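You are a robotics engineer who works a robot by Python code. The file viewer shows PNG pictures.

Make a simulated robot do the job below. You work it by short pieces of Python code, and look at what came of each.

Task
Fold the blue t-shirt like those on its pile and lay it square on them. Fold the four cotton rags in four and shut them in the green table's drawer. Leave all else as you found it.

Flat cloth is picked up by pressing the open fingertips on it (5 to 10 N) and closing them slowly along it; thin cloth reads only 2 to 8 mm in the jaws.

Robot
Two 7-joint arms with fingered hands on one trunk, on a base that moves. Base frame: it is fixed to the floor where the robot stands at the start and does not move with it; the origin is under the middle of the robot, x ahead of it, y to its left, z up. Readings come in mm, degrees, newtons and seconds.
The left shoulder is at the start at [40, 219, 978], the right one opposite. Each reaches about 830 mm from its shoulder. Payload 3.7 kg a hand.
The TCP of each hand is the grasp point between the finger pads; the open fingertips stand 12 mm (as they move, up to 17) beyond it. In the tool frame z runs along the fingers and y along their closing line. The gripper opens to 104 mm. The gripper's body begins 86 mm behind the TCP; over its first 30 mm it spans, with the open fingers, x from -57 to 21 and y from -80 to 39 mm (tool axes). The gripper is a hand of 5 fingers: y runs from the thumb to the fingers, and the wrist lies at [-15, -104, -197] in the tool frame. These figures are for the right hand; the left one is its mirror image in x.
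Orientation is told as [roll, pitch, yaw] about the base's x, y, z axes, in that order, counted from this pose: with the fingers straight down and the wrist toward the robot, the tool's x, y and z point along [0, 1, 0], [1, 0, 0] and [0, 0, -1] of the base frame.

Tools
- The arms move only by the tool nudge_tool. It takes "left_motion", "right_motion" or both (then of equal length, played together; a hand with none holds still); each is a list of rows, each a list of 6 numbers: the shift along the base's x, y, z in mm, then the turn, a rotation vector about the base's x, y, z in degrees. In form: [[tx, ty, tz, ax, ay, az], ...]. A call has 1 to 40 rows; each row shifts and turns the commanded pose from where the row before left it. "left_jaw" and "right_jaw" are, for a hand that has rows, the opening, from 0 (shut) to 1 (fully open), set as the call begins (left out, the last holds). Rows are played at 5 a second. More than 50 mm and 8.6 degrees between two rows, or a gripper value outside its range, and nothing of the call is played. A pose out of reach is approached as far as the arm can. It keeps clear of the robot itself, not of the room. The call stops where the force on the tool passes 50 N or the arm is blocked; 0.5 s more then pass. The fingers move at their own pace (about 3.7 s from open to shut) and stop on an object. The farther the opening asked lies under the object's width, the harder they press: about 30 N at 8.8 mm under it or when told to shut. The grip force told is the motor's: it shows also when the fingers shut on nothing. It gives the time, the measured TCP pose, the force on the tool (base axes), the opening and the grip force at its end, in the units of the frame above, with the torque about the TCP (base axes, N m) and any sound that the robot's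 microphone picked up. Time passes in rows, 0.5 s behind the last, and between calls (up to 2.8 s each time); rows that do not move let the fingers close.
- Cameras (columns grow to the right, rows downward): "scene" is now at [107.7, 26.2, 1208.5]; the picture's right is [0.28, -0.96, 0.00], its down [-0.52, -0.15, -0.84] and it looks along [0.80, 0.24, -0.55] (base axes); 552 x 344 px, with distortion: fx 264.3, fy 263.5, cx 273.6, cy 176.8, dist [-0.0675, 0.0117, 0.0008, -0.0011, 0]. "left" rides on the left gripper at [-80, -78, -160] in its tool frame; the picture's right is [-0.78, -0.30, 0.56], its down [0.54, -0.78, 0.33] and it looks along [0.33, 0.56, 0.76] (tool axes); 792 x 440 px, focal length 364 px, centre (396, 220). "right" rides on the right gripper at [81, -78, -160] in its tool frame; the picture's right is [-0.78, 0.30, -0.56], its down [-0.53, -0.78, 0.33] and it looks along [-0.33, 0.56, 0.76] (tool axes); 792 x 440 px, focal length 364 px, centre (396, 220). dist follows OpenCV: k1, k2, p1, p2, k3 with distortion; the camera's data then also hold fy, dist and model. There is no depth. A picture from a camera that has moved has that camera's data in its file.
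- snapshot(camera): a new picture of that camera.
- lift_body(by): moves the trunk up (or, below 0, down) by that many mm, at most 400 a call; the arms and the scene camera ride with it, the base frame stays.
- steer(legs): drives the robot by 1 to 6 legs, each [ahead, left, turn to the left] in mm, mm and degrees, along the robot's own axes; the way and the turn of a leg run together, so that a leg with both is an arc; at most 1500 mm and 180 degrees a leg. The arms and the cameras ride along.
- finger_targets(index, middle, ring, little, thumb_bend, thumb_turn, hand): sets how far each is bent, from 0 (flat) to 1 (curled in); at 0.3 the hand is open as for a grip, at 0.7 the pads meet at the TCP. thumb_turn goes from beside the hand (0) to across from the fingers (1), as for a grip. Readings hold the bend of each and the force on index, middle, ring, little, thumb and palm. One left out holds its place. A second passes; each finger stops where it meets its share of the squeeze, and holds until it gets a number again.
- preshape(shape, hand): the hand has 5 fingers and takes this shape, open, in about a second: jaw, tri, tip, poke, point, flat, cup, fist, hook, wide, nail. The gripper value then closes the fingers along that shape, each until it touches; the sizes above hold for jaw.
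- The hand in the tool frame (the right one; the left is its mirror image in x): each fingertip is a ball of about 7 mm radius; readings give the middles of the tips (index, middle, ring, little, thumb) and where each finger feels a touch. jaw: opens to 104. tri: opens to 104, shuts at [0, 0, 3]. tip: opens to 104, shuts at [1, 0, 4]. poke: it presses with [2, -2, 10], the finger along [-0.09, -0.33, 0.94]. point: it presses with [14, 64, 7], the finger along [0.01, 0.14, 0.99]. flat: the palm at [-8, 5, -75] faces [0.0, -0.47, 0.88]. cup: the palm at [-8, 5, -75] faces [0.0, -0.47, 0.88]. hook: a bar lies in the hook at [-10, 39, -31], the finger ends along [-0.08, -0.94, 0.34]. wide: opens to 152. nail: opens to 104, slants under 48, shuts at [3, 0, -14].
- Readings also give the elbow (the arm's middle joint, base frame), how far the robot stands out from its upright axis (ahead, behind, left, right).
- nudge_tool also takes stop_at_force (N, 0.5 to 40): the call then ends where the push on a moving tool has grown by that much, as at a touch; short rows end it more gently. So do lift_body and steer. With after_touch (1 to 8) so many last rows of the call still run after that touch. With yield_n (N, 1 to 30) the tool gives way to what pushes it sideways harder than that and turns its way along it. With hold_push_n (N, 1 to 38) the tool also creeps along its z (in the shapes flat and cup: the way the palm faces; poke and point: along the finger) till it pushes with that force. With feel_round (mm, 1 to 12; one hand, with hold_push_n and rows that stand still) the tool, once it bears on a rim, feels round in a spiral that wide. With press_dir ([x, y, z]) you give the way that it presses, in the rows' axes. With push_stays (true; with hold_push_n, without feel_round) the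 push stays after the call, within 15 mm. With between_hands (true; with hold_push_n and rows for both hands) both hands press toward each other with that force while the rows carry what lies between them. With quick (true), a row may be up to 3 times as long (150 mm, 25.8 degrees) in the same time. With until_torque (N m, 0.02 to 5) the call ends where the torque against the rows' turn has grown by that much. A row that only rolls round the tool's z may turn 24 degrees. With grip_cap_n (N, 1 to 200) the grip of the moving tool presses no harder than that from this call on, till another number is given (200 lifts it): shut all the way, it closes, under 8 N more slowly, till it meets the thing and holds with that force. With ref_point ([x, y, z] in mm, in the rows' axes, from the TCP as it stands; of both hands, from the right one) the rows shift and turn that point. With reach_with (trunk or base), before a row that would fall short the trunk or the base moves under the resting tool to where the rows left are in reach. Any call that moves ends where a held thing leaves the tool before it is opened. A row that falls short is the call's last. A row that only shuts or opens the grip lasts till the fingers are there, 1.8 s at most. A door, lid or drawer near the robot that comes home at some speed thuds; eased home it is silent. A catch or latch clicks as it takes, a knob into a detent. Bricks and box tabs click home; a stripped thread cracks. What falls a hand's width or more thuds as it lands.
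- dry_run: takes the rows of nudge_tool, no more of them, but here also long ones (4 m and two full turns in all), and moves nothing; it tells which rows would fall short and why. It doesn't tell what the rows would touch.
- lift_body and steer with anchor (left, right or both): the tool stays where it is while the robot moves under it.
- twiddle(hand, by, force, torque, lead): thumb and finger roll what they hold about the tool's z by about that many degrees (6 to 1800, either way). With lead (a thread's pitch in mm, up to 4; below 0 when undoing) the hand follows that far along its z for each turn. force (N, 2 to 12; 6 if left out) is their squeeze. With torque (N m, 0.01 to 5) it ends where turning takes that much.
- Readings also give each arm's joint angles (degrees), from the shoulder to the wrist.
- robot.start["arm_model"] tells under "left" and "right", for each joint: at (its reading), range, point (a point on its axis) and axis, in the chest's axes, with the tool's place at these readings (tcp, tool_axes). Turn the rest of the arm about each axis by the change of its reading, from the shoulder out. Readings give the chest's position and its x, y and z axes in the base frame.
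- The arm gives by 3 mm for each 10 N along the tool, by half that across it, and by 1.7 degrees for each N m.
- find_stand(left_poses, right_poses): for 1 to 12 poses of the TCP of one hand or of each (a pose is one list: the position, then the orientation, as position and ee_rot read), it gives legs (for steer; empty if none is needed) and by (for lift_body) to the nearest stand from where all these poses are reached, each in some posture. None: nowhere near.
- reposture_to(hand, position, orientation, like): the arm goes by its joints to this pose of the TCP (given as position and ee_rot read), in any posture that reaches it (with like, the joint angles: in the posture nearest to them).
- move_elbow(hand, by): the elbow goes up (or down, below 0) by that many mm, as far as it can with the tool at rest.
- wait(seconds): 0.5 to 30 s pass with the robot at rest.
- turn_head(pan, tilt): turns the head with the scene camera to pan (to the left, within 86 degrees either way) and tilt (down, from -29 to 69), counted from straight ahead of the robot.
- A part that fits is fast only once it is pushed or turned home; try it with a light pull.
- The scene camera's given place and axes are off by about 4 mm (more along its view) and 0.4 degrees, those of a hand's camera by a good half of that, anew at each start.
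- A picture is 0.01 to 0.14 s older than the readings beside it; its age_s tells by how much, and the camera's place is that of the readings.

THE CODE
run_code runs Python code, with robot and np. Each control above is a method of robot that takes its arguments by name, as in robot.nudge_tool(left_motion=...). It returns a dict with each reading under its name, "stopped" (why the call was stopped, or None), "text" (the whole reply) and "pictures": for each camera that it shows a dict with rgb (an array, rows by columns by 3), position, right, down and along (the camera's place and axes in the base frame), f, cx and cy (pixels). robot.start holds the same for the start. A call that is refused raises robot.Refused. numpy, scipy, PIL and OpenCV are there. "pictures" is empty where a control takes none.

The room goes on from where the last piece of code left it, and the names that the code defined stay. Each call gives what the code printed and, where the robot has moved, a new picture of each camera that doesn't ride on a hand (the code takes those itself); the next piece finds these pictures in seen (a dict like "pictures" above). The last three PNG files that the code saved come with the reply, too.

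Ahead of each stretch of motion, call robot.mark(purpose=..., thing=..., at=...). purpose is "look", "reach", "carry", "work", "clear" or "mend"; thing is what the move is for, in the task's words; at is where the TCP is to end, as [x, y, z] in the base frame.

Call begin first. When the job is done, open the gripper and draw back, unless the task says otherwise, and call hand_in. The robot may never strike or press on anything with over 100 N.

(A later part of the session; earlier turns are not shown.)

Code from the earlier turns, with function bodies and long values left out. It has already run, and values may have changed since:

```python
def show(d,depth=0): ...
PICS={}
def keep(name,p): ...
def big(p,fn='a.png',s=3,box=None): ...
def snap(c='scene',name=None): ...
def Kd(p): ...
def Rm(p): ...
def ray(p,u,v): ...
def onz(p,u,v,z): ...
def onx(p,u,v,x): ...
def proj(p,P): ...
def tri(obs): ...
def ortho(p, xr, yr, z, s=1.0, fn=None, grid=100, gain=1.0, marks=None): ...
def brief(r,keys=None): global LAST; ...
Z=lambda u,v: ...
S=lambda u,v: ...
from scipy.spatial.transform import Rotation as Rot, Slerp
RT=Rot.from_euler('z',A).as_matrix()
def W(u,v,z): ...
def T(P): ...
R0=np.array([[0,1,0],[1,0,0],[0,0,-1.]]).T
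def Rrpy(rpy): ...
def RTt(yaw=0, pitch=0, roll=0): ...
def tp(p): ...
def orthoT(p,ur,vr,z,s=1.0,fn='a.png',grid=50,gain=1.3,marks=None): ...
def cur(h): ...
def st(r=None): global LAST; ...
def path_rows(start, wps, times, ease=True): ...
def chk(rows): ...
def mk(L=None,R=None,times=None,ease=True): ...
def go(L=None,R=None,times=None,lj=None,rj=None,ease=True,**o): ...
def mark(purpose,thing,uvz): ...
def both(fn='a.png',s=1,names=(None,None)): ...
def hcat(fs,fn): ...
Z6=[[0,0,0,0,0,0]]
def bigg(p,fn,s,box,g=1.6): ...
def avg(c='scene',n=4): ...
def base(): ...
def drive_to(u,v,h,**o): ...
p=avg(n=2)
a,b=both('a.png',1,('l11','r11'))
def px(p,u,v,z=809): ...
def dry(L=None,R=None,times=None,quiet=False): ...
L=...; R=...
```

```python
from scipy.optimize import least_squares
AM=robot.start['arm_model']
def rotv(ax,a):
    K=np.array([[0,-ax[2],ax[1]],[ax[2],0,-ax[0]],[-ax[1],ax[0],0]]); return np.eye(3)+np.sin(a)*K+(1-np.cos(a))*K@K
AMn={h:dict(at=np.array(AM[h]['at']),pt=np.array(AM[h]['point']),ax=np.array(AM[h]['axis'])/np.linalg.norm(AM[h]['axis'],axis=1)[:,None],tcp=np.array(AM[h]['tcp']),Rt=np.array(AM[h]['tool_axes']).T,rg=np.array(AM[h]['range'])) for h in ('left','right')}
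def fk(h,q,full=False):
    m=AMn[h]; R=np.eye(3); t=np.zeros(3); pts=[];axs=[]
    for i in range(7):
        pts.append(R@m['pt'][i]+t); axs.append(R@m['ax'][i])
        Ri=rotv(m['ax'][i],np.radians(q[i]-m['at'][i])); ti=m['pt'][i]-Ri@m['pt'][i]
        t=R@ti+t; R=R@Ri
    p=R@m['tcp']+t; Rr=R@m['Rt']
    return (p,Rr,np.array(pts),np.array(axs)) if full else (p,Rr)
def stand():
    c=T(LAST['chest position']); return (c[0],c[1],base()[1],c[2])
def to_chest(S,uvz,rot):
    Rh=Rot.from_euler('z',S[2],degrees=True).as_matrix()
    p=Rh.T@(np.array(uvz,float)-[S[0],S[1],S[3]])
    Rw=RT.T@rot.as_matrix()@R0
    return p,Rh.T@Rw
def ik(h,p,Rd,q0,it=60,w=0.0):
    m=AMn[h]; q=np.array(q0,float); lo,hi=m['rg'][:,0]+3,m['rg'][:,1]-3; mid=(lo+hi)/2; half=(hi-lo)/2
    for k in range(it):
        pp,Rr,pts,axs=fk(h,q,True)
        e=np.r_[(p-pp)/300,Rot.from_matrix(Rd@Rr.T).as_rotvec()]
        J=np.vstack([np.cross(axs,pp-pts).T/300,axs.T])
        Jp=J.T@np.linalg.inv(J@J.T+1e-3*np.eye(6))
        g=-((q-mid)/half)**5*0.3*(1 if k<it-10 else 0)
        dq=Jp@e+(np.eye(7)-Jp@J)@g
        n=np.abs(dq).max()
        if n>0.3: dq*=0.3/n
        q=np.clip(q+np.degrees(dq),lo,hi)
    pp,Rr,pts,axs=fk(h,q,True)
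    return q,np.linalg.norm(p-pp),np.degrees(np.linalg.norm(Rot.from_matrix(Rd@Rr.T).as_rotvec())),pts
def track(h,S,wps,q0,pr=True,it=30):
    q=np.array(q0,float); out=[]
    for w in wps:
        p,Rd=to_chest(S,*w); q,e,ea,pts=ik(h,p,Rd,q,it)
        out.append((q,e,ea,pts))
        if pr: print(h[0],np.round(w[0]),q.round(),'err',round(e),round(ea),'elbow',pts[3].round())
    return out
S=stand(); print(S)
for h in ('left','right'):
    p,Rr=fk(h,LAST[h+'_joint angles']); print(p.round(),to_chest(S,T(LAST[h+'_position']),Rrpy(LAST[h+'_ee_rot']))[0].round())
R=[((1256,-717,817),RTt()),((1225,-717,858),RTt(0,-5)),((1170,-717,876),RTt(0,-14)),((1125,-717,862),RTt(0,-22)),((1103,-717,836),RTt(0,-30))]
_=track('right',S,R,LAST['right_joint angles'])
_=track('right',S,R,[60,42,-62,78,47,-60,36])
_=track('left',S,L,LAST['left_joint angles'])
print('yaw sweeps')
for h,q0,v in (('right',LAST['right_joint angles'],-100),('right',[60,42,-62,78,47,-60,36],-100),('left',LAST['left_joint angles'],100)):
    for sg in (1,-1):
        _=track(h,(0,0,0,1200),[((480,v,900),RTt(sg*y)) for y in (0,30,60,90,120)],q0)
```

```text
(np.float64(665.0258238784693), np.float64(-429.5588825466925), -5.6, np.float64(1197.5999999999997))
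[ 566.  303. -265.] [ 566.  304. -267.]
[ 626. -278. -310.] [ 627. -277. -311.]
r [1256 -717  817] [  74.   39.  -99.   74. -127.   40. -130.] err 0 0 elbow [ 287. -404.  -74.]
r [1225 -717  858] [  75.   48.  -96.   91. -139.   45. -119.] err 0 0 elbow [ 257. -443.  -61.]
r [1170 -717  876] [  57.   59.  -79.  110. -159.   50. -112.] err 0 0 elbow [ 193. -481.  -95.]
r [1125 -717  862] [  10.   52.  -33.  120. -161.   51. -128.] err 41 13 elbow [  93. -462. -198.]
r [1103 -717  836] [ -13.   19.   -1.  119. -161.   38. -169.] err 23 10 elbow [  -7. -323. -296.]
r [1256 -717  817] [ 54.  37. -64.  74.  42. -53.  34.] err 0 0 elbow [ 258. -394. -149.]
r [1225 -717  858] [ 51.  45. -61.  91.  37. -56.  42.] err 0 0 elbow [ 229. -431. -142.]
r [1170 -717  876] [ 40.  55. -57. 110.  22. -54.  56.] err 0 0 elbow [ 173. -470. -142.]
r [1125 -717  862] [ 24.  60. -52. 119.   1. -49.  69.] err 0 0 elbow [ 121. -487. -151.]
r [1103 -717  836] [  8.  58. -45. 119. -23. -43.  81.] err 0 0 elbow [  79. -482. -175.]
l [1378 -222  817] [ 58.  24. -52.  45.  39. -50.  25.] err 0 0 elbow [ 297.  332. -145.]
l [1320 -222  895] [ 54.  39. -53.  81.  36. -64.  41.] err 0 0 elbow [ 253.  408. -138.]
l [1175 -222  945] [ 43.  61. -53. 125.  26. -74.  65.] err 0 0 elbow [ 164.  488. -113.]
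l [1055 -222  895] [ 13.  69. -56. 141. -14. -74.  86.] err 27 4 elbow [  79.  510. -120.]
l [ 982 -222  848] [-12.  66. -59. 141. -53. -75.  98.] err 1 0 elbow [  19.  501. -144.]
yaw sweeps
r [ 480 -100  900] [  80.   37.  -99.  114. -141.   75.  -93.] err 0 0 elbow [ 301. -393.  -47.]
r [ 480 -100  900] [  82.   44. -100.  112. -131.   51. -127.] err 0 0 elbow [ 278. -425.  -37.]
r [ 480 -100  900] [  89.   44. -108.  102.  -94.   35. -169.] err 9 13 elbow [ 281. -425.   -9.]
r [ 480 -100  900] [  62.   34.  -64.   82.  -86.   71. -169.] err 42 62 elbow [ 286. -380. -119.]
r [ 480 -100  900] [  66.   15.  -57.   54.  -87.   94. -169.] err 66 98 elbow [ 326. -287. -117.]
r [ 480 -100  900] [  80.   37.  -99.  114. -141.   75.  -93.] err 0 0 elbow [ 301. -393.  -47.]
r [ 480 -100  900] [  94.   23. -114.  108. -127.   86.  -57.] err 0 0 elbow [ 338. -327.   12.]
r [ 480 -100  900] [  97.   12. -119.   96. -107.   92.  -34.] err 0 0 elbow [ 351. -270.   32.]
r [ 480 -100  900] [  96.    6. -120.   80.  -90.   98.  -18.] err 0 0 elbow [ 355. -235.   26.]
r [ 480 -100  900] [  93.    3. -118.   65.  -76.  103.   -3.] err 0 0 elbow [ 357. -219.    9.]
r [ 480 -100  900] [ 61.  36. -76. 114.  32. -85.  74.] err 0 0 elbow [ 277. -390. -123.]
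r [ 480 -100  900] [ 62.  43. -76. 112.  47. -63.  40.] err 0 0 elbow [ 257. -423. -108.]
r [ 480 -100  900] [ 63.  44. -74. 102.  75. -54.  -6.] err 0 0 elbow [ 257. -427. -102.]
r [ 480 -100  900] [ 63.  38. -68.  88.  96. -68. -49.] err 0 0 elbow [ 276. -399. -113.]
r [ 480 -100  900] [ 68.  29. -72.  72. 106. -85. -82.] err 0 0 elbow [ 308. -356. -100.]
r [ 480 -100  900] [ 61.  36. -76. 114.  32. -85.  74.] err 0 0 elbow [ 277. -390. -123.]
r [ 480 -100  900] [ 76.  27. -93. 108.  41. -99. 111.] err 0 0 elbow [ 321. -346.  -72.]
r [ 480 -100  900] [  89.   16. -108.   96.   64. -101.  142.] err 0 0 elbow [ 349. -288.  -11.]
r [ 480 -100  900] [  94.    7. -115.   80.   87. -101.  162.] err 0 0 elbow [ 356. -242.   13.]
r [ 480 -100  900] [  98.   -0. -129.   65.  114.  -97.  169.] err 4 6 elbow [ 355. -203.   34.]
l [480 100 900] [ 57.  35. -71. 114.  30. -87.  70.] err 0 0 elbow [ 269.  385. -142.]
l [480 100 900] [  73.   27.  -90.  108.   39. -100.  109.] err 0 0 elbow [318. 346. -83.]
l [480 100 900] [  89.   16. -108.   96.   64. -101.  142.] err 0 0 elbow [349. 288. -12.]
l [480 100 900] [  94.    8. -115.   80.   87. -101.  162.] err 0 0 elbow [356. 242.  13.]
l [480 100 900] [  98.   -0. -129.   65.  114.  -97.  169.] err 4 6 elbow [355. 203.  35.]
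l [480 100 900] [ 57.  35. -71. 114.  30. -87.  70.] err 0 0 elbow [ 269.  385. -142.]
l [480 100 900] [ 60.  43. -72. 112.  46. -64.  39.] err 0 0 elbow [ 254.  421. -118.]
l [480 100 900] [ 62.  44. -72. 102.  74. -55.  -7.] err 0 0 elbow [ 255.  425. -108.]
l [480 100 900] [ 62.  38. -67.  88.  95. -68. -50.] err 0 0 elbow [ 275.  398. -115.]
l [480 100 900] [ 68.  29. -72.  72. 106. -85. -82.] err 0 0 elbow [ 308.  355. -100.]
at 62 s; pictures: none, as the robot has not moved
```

```python
def from_chest(S,p):
    return Rot.from_euler('z',S[2],degrees=True).as_matrix()@p+[S[0],S[1],S[3]]
q0=np.array(LAST['right_joint angles'])
q1=track('right',S,[((1250,-715,900),RTt())],[60,42,-62,78,47,-60,36])[0][0]
for s in np.linspace(0,1,9):
    p,Rr,pts,_=fk('right',q0+(q1-q0)*s,True); print(from_chest(S,p).round(),Rr[:,2].round(2),'cam',from_chest(S,p+Rr@[81,-78,-160]).round())
for yaw in (0,-12,-20):
    L=[((1378,-222,817),RTt()),((1320,-222,895),RTt(0,-4)),((1175,-222,945),RTt(yaw*.5,-10)),((1055,-222,890),RTt(yaw,-14)),((982,-222,848),RTt(yaw,-18))]
    d=dry(L,None,[8,14,21,28,34])
```

```text
r [1250 -715  900] [ 61.  41. -64.  84.  47. -63.  36.] err 0 0 elbow [ 263. -414. -112.]
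[1261. -767.  888.] [ 0.01  0.   -1.  ] cam [1191. -679. 1047.]
[1278. -660.  934.] [ 0.05  0.65 -0.76] cam [1212. -683. 1116.]
[1299. -606. 1020.] [ 0.17  0.97 -0.16] cam [1232. -733. 1153.]
[1327. -617. 1100.] [0.43 0.8  0.42] cam [1242. -791. 1132.]
[1356. -674. 1133.] [0.73 0.27 0.62] cam [1234. -813. 1069.]
[1373. -737. 1105.] [ 0.91 -0.26  0.32] cam [1207. -782. 1011.]
[1362. -770. 1034.] [ 0.82 -0.5  -0.27] cam [1177. -719.  994.]
[1319. -759.  955.] [ 0.47 -0.37 -0.8 ] cam [1163. -662. 1020.]
[1250. -715.  900.] [ 0. -0. -1.] cam [1172. -634. 1060.]
{'left_motion': (39.7, 0.9)} left hand would fall short: row 29, 30, 31, 32, 34 (row 29: joint 4 at its end (1 is at the shoulder); short by 6.0 mm and 0.0 degrees; the last pose is in reach with the trunk moved by -400.0 mm; with reach_with the robot looks for a place from which the rows are in reach)
{'left_motion': (39.7, 1.2)} left hand would fall short: row 31, 33 (row 31: joint 4 at its end (1 is at the shoulder); short by 8.0 mm and 0.0 degrees; the last pose is in reach with the trunk moved by -400.0 mm; with reach_with the robot looks for a place from which the rows are in reach)
{'left_motion': (39.7, 1.7)} every row is in reach
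at 62 s; pictures: scene
```

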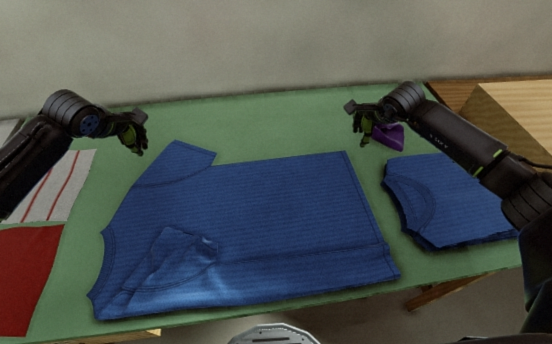

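```python
def rpy(rot): return [float(x) for x in rot.as_euler('xyz',degrees=True)]
mark('reach','the blue t-shirt: far hem corner',(1257,-720,818))
r=robot.reposture_to(hand='right',position=[float(x) for x in W(1255,-720,895)],orientation=rpy(RTt()),like=[float(x) for x in q1]); st(r); print(r['right_joint angles'])
mark('reach','the blue t-shirt: far sleeve and hem corner',(1374,-230,818))
r=go([((1370,-228,865),RTt(-25)),((1374,-230,832),RTt(-25))],[((1257,-720,860),RTt()),((1257,-720,832),RTt())],[6,9],lj=0.29,rj=0.29)
a,b=both('a.png',1,('l12','r12'))
print(r['left_fingertips'],r['right_fingertips'])
```

```text
t=66.5 stopped=None base(u,v,h)=[ 663. -428.],-5.6 chestz=1197.7
  left: [1259.6 -182.1  929.2] rot [ 0.3  0.  -6.5] F [0.4, -0.5, 0.0] w 6.0 g 0.0 ff [0.0, 0.1, 0.0, 0.0, 0.0, 0.1] elbow [ 916.    7. 1076.]
  right: [1255.3 -719.2  894.9] rot [-0.2  0.1  0. ] F [0.2, -0.2, 0.0] w 41.6 g 0.1 ff [0.1, 0.1, 0.0, 0.1, 0.0, 0.0] elbow [ 886. -864. 1079.]
[59.8, 40.5, -61.4, 82.9, 46.5, -62.9, 34.2]
t=68.8 stopped=None base(u,v,h)=[ 663. -428.],-5.6 chestz=1197.7
  left: [1373.7 -230.3  831.3] rot [ -0.1  -0.2 -25. ] F [0.2, -0.3, 0.0] w 29.2 g 0.0 ff [0.1, 0.1, 0.1, 0.0, 0.0, 0.0] elbow [ 994. -118. 1061.]
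  right: [1257.3 -720.4  832.3] rot [0.2 0.  0. ] F [0.0, 0.1, -0.1] w 31.6 g 0.1 ff [0.1, 0.0, 0.0, 0.0, 0.0, 0.0] elbow [ 881. -853. 1054.]
  >> left joints allow a turn about the tool's z of: [10.0, -80.0]
  >> right joints allow a turn about the tool's z of: [100.0, -70.0]
[[-6.0, 21.7, 4.0], [11.0, 22.6, 3.7], [28.3, 23.4, 0.1], [43.1, 25.1, -12.9], [-0.1, -23.0, 2.6]] [[6.1, 22.3, 5.1], [-11.0, 21.7, 4.2], [-27.6, 22.9, 0.2], [-41.7, 25.5, -11.9], [0.5, -22.6, 2.4]]
at 69 s; pictures: scene, a.png
```

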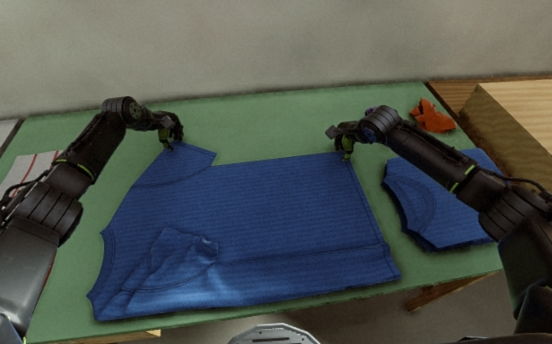

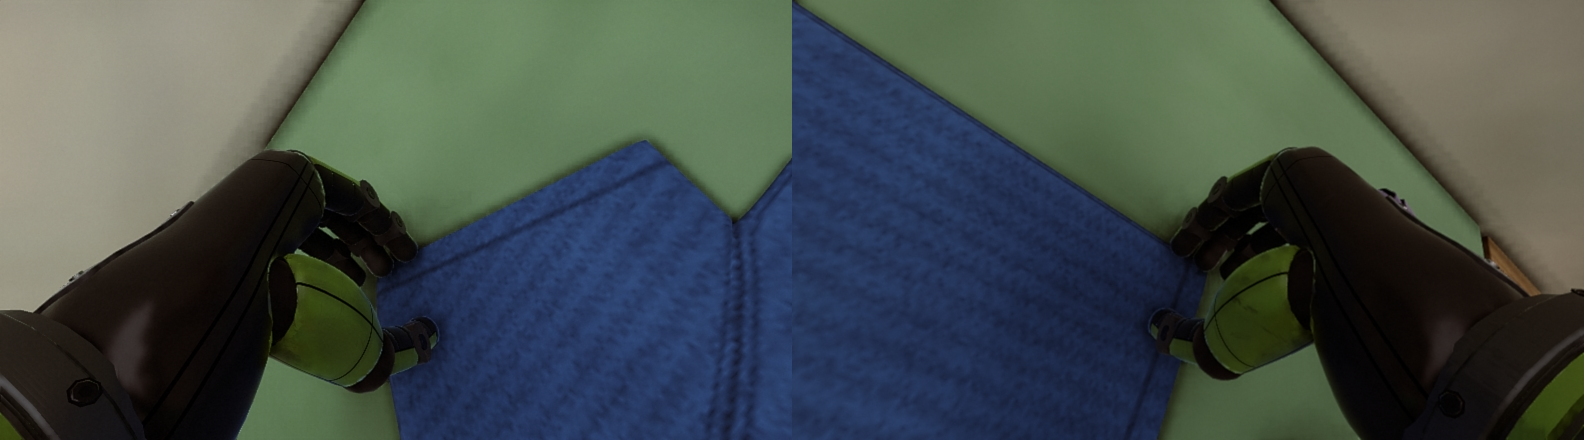

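```python
def pinch(hands,comp=None,push=7,npress=5,nclose=8):
    # comp: {hand: signed mm along tool y during closing}
    r=robot.nudge_tool(**{h+'_motion':Z6*npress for h in hands},hold_push_n=push); st(r)
    kw={}
    for h in hands:
        y=(cur(h)[1].as_matrix()@R0)[:,1].copy(); y[2]=0; y/=np.linalg.norm(y)
        c=(comp or {}).get(h,0)
        kw[h+'_motion']=[[float(x) for x in y*c/5]+[0,0,0]]*5+Z6*(nclose-5); kw[h+'_jaw']=0
    r=robot.nudge_tool(**kw,hold_push_n=push); st(r); return r
mark('work','the blue t-shirt: pinch the far side',(1362,-225,817))
r=pinch(['left','right'],{'left':-13,'right':-13})
mark('work','the blue t-shirt: fold the far side in',(985,-222,845))
r=go([((1335,-222,872),RTt(-24,-3))],[((1228,-720,850),RTt(0,-4))],[5])
a,b=both('a.png',1,('l13','r13'))
p=avg(n=1); orthoT(p,(750,1500),(-1000,50),810,1.3,'b.png')
```

```text
t=70.1 stopped=None base(u,v,h)=[ 663. -428.],-5.6 chestz=1197.7
  left: [1374.  -230.6  818.3] rot [ -0.1  -0.3 -25. ] F [0.3, -0.1, 0.7] w 29.2 g 0.1 ff [0.0, 0.0, 0.0, 0.1, 0.0, 0.0] elbow [ 995. -125. 1057.]
  right: [1257.1 -720.3  818.6] rot [ 0.3 -0.1 -0. ] F [-0.1, -0.1, 1.9] w 31.6 g 0.0 ff [0.0, 0.0, 0.1, 0.1, 0.0, 0.0] elbow [ 880. -850. 1048.]
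  >> left joints allow a turn about the tool's z of: [10.0, -80.0]
  >> right joints allow a turn about the tool's z of: [100.0, -70.0]
t=72.2 stopped=None base(u,v,h)=[ 663. -428.],-5.6 chestz=1197.7
  left: [1363.  -225.8  817.3] rot [ -0.2  -0.6 -24.9] F [0.5, -0.7, 6.4] w 0.0 g 30.2 ff [0.1, 0.0, 0.0, 0.0, 0.1, 0.0] elbow [ 986. -110. 1050.]
  right: [1244.1 -719.3  818.4] rot [ 0.3 -0.2  0.1] F [-0.4, 1.5, 6.6] w 0.0 g 30.2 ff [0.0, 0.0, 0.0, 0.1, 0.0, 0.0] elbow [ 871. -856. 1046.]
  >> left joints allow a turn about the tool's z of: [20.0, -80.0]
  >> right joints allow a turn about the tool's z of: [100.0, -80.0]
t=73.8 stopped=None base(u,v,h)=[ 663. -428.],-5.6 chestz=1197.7
  left: [1333.9 -220.4  867. ] rot [  0.5  -2.4 -24. ] F [0.0, -0.4, -0.3] w 0.0 g 29.9 ff [0.0, 0.1, 0.1, 0.1, 0.0, 0.0] elbow [ 959.  -60. 1050.]
  right: [1227.5 -721.5  846. ] rot [ 0.1 -3.5 -0. ] F [-0.1, 0.3, -0.4] w 0.0 g 29.9 ff [0.0, 0.0, 0.0, 0.1, 0.0, 0.0] elbow [ 851. -878. 1052.]
  >> left joints allow a turn about the tool's z of: [50.0, -110.0]
  >> right joints allow a turn about the tool's z of: [130.0, -100.0]
at 74 s; pictures: scene, a.png, b.png
```

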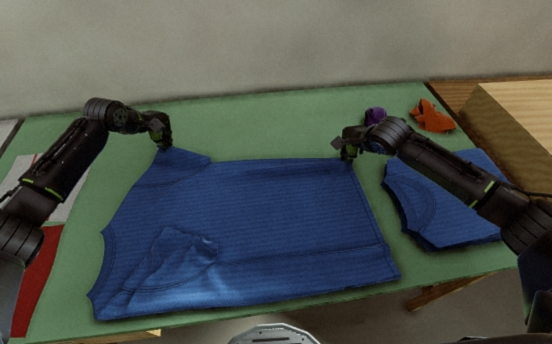

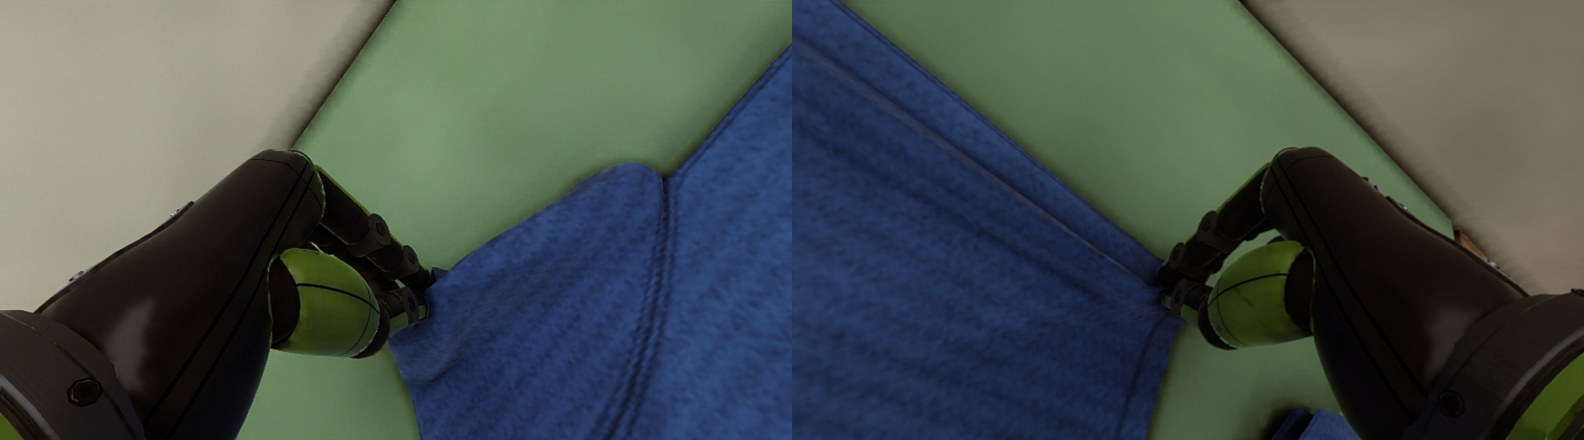

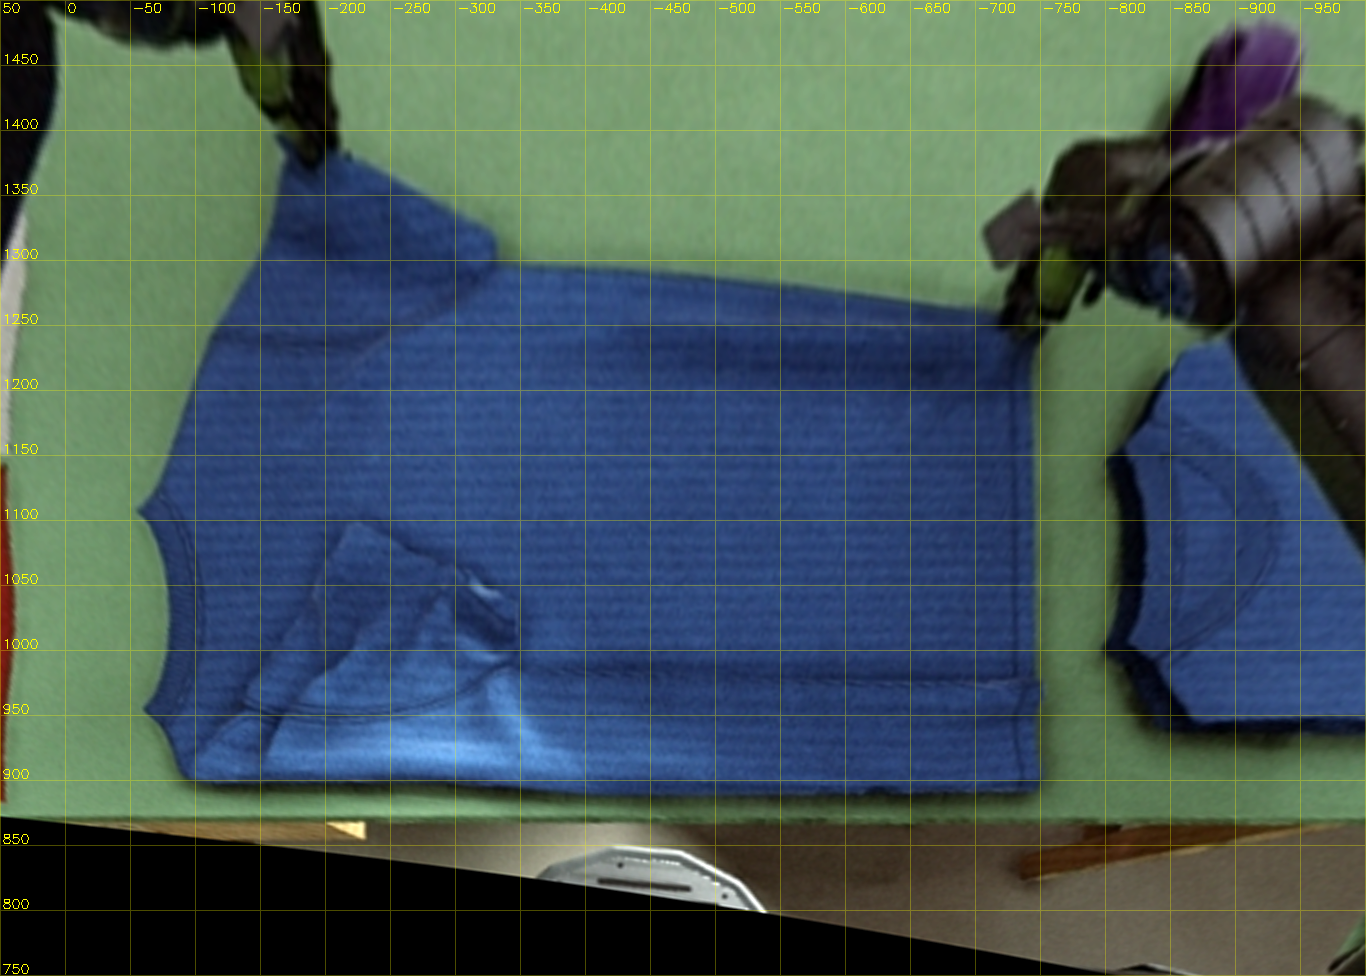

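```python
R=[((1205,-720,866),RTt(0,-9)),((1168,-720,876),RTt(0,-16)),((1130,-720,864),RTt(0,-24)),((1110,-720,838),RTt(0,-30))]
times=[4,10,16,22]
for z3,yw in ((935,-22),(920,-22),(905,-22),(890,-22)):
    L=[((1280,-222,940),RTt(-23,-4)),((1170,-222,982),RTt(yw,-6)),((1052,-222,z3),RTt(yw,-10)),((988,-222,850),RTt(yw,-18))]
    d=dry(L,R,times)
    if 'every row is in reach' in d['text']: break
if 'every row is in reach' in d['text']:
    r=go(L,R,times)
    a,b=both('a.png',1,('l14','r14'))
    p=avg(n=2); orthoT(p,(800,1400),(-900,50),812,1.6,'b.png')
```

```text
{'left_motion': (25.3, 1.3), 'right_motion': (8.3, 1.4)} left hand would fall short: row 17, 18, 19 (row 17: joint 4 at its end (1 is at the shoulder); short by 13.0 mm and 1.0 degrees; another posture of the arm reaches the last pose; with reach_with the robot looks for a place from which the rows are in reach)
{'left_motion': (25.3, 1.3), 'right_motion': (8.3, 1.4)} left hand would fall short: row 18 (row 18: joint 4 at its end (1 is at the shoulder); short by 9.0 mm and 1.0 degrees; another posture of the arm reaches the last pose; with reach_with the robot looks for a place from which the rows are in reach)
{'left_motion': (26.8, 1.3), 'right_motion': (8.3, 1.4)} every row is in reach
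t=80.4 stopped=None base(u,v,h)=[ 663. -428.],-5.6 chestz=1197.1
  left: [ 987.8 -222.9  850.2] rot [ -0.2 -17.9 -21.8] F [0.4, -0.3, -0.1] w 0.0 g 30.4 ff [0.0, 0.1, 0.0, 0.0, 0.0, 0.1] elbow [ 757.   96. 1142.]
  right: [1110.4 -720.7  837.7] rot [ -0.2 -30.4  -0.3] F [-1.4, 0.7, -0.8] w 0.0 g 30.0 ff [0.0, 0.1, 0.0, 0.0, 0.1, 0.1] elbow [ 708. -921. 1032.]
  >> left joints allow a turn about the tool's z of: [30.0, -10.0]
  >> right joints allow a turn about the tool's z of: [130.0, -300.0]
at 80 s; pictures: scene, a.png, b.png
```

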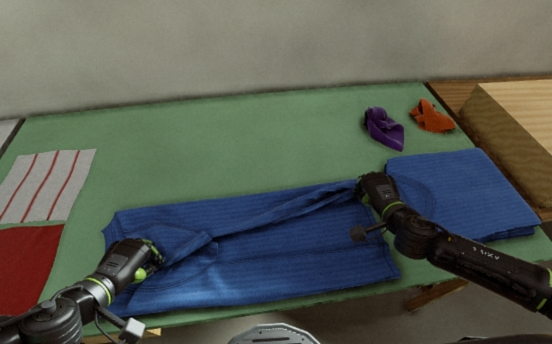

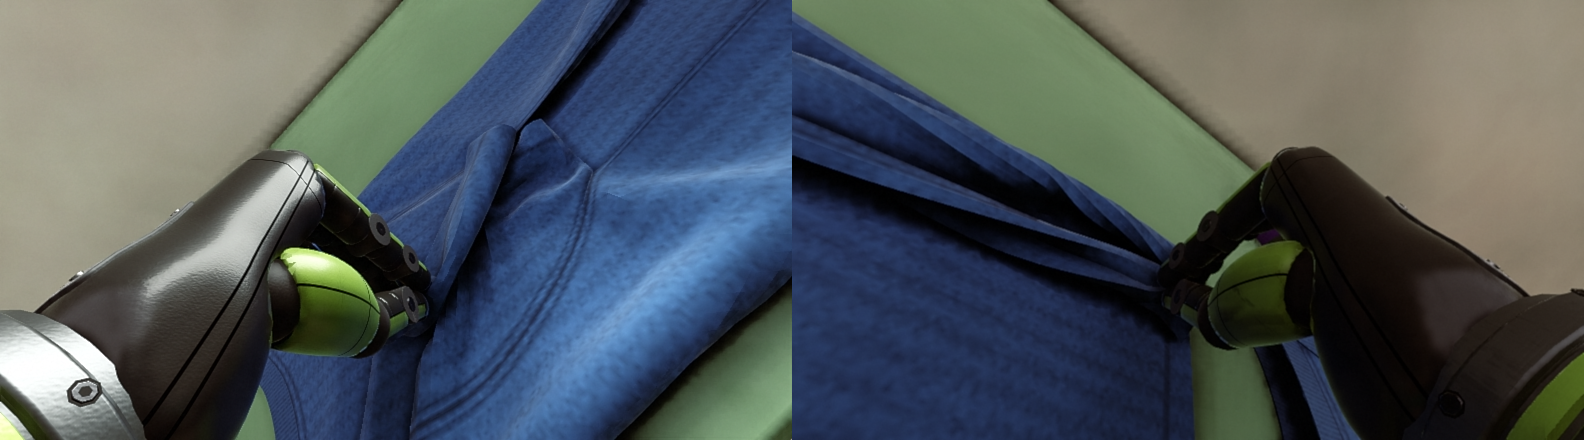

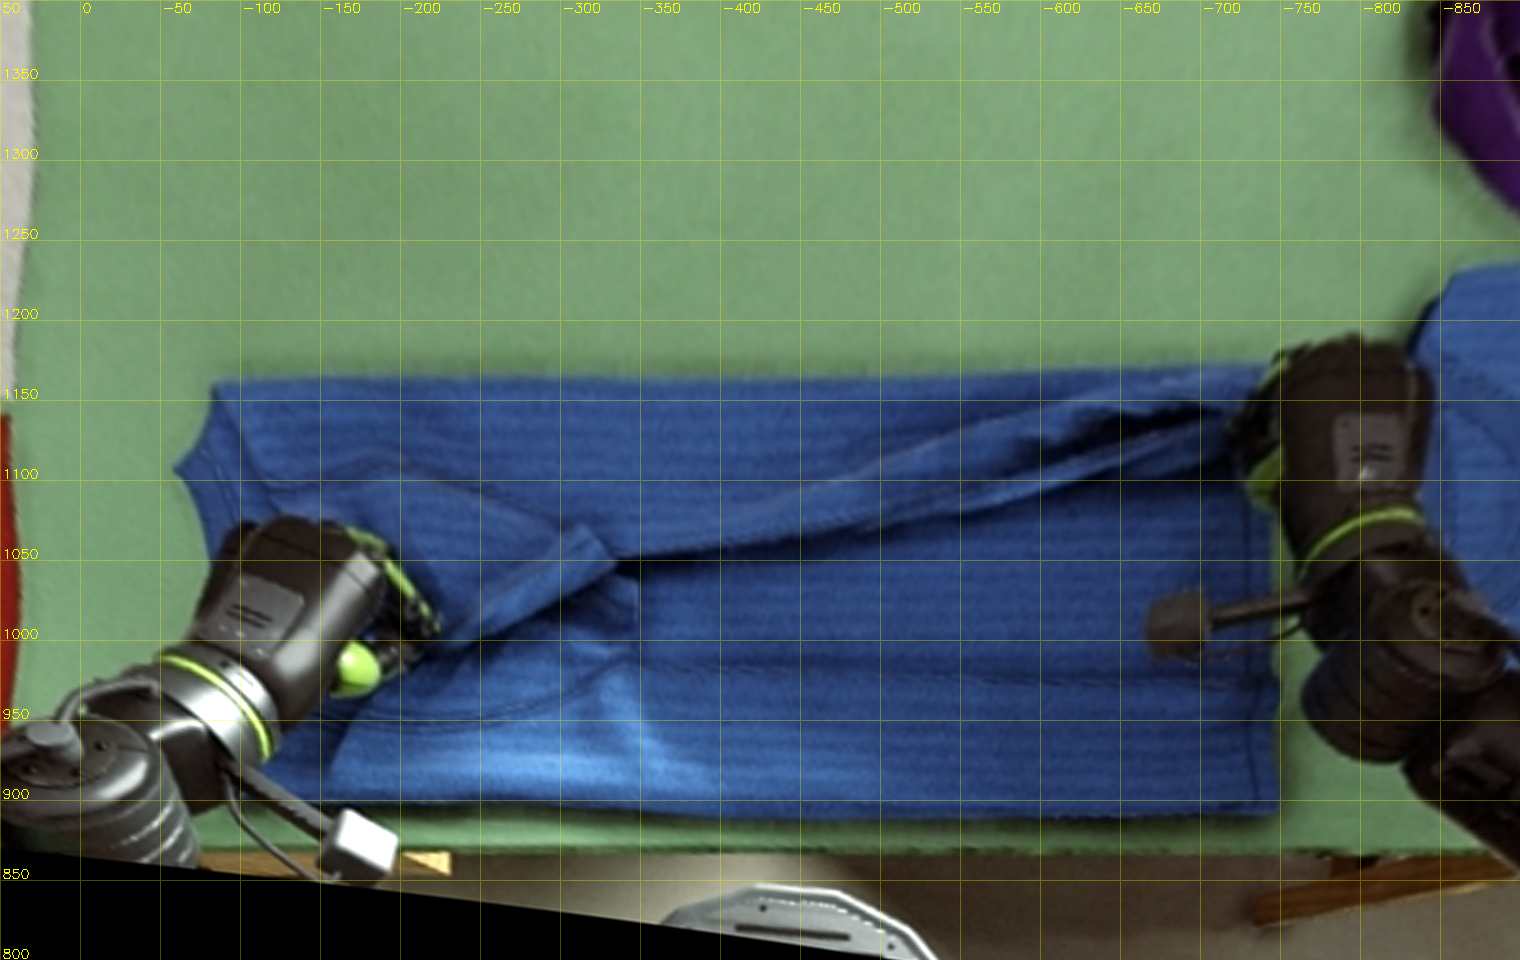

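```python
mark('clear','the blue t-shirt: far side',(960,-130,920))
L=[((986,-222,850),RTt(-22,-18)),((945,-212,852),RTt(-28,-12)),((945,-170,880),RTt(-32,-5)),((965,-110,925),RTt(-32,0))]
R=[((1107,-720,839),RTt(0,-28)),((1065,-720,839),RTt(0,-12)),((1040,-720,870),RTt(0,-4)),((1040,-735,920),RTt(0,0))]
times=[2,8,12,16]
d=dry(L,R,times)
if 'every row is in reach' in d['text']:
    r=go(L,R,times,lj=0.29,rj=0.29)
    p=avg(n=2); PICS['s13']=p; orthoT(p,(800,1400),(-900,50),812,1.6,'b.png')
    a,b=both('a.png',1,('l15','r15'))
```

```text
{'left_motion': (22.3, 2.0), 'right_motion': (15.3, 2.7)} left hand would fall short: row 6, 8, 10 (row 6: joint 4 at its end (1 is at the shoulder); short by 10.0 mm and 1.0 degrees; another posture of the arm reaches the last pose; with reach_with the robot looks for a place from which the rows are in reach)
at 80 s; pictures: scene
```

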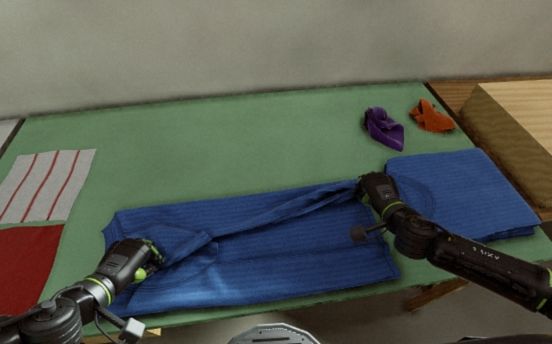

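```python
L=[((986,-222,850),RTt(-24,-19)),((952,-208,852),RTt(-36,-22)),((950,-160,875),RTt(-42,-16)),((975,-100,920),RTt(-42,-8))]
d=dry(L,R,times)
if 'every row is in reach' in d['text']:
    r=go(L,R,times,lj=0.29,rj=0.29)
    p=avg(n=2); PICS['s13']=p; orthoT(p,(800,1400),(-900,50),812,1.6,'b.png')
    a,b=both('a.png',1,('l15','r15'))
```

```text
{'left_motion': (22.9, 2.1), 'right_motion': (15.3, 2.7)} every row is in reach
t=86.3 stopped=None base(u,v,h)=[ 663. -428.],-5.6 chestz=1199.4
  left: [975.  -99.4 920.1] rot [ -0.3  -8.1 -42.2] F [0.0, -0.1, -0.2] w 32.0 g 0.0 ff [0.1, 0.0, 0.0, 0.1, 0.0, 0.0] elbow [ 638.   90. 1226.]
  right: [1040.  -734.8  920.3] rot [0.1 0.2 0.2] F [0.3, -0.2, 0.1] w 31.2 g 0.0 ff [0.1, 0.1, 0.0, 0.1, 0.0, 0.1] elbow [ 727. -957. 1125.]
  >> left joints allow a turn about the tool's z of: [220.0, 0.0]
  >> right joints allow a turn about the tool's z of: [110.0, -220.0]
at 86 s; pictures: scene, b.png, a.png
```

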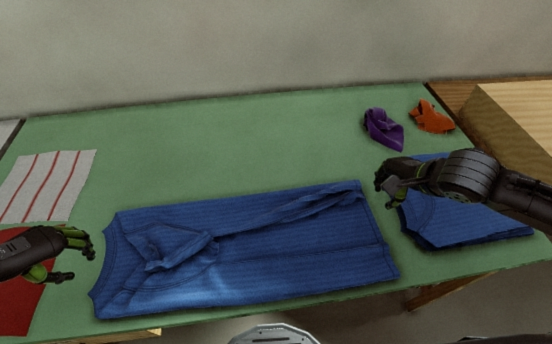

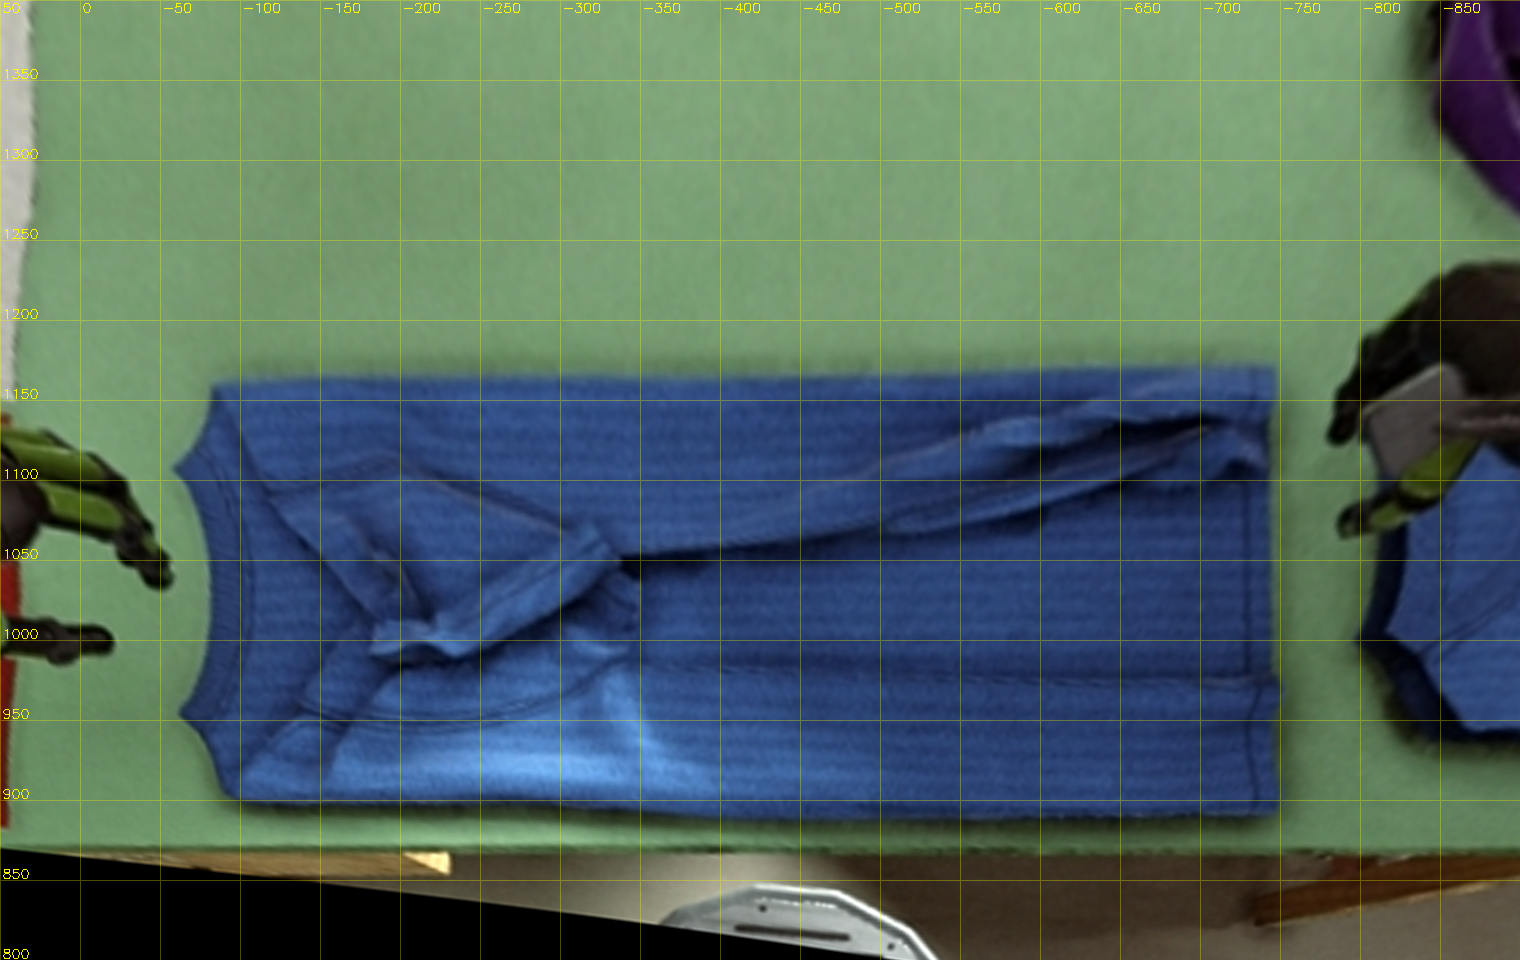

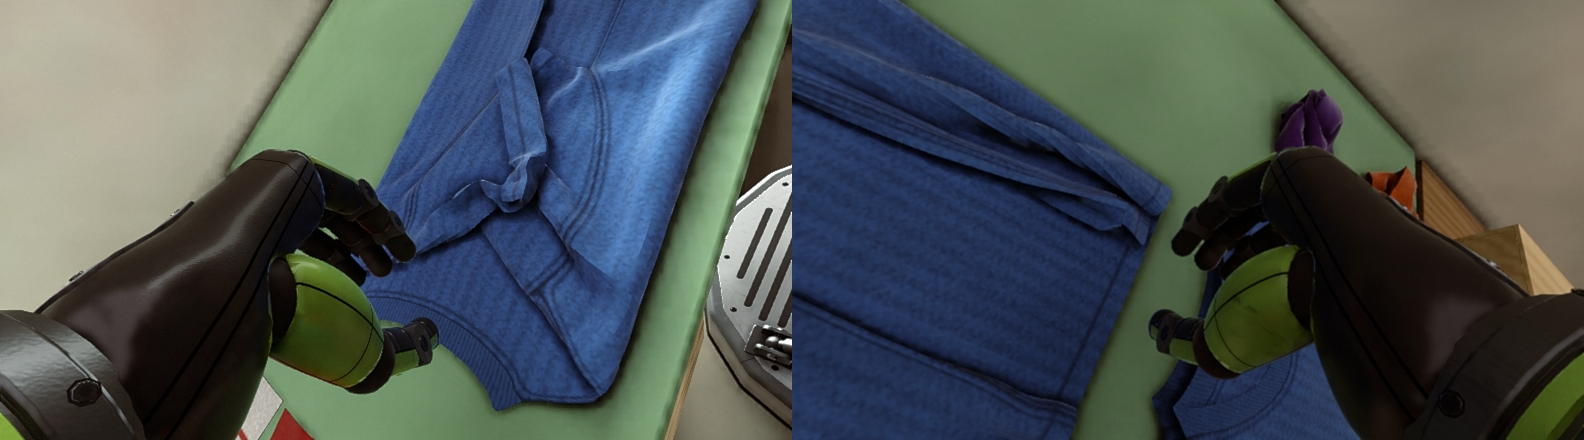

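```python
bigg(b,'a.png',3.4,(0,20,440,300),1.9)
bigg(a,'c.png',4,(370,20,680,300),1.7)
orthoT(b,(950,1220),(-800,-400),818,3.5,'b.png',gain=1.9)
```

```text
at 86 s; pictures: a.png, c.png, b.png
```

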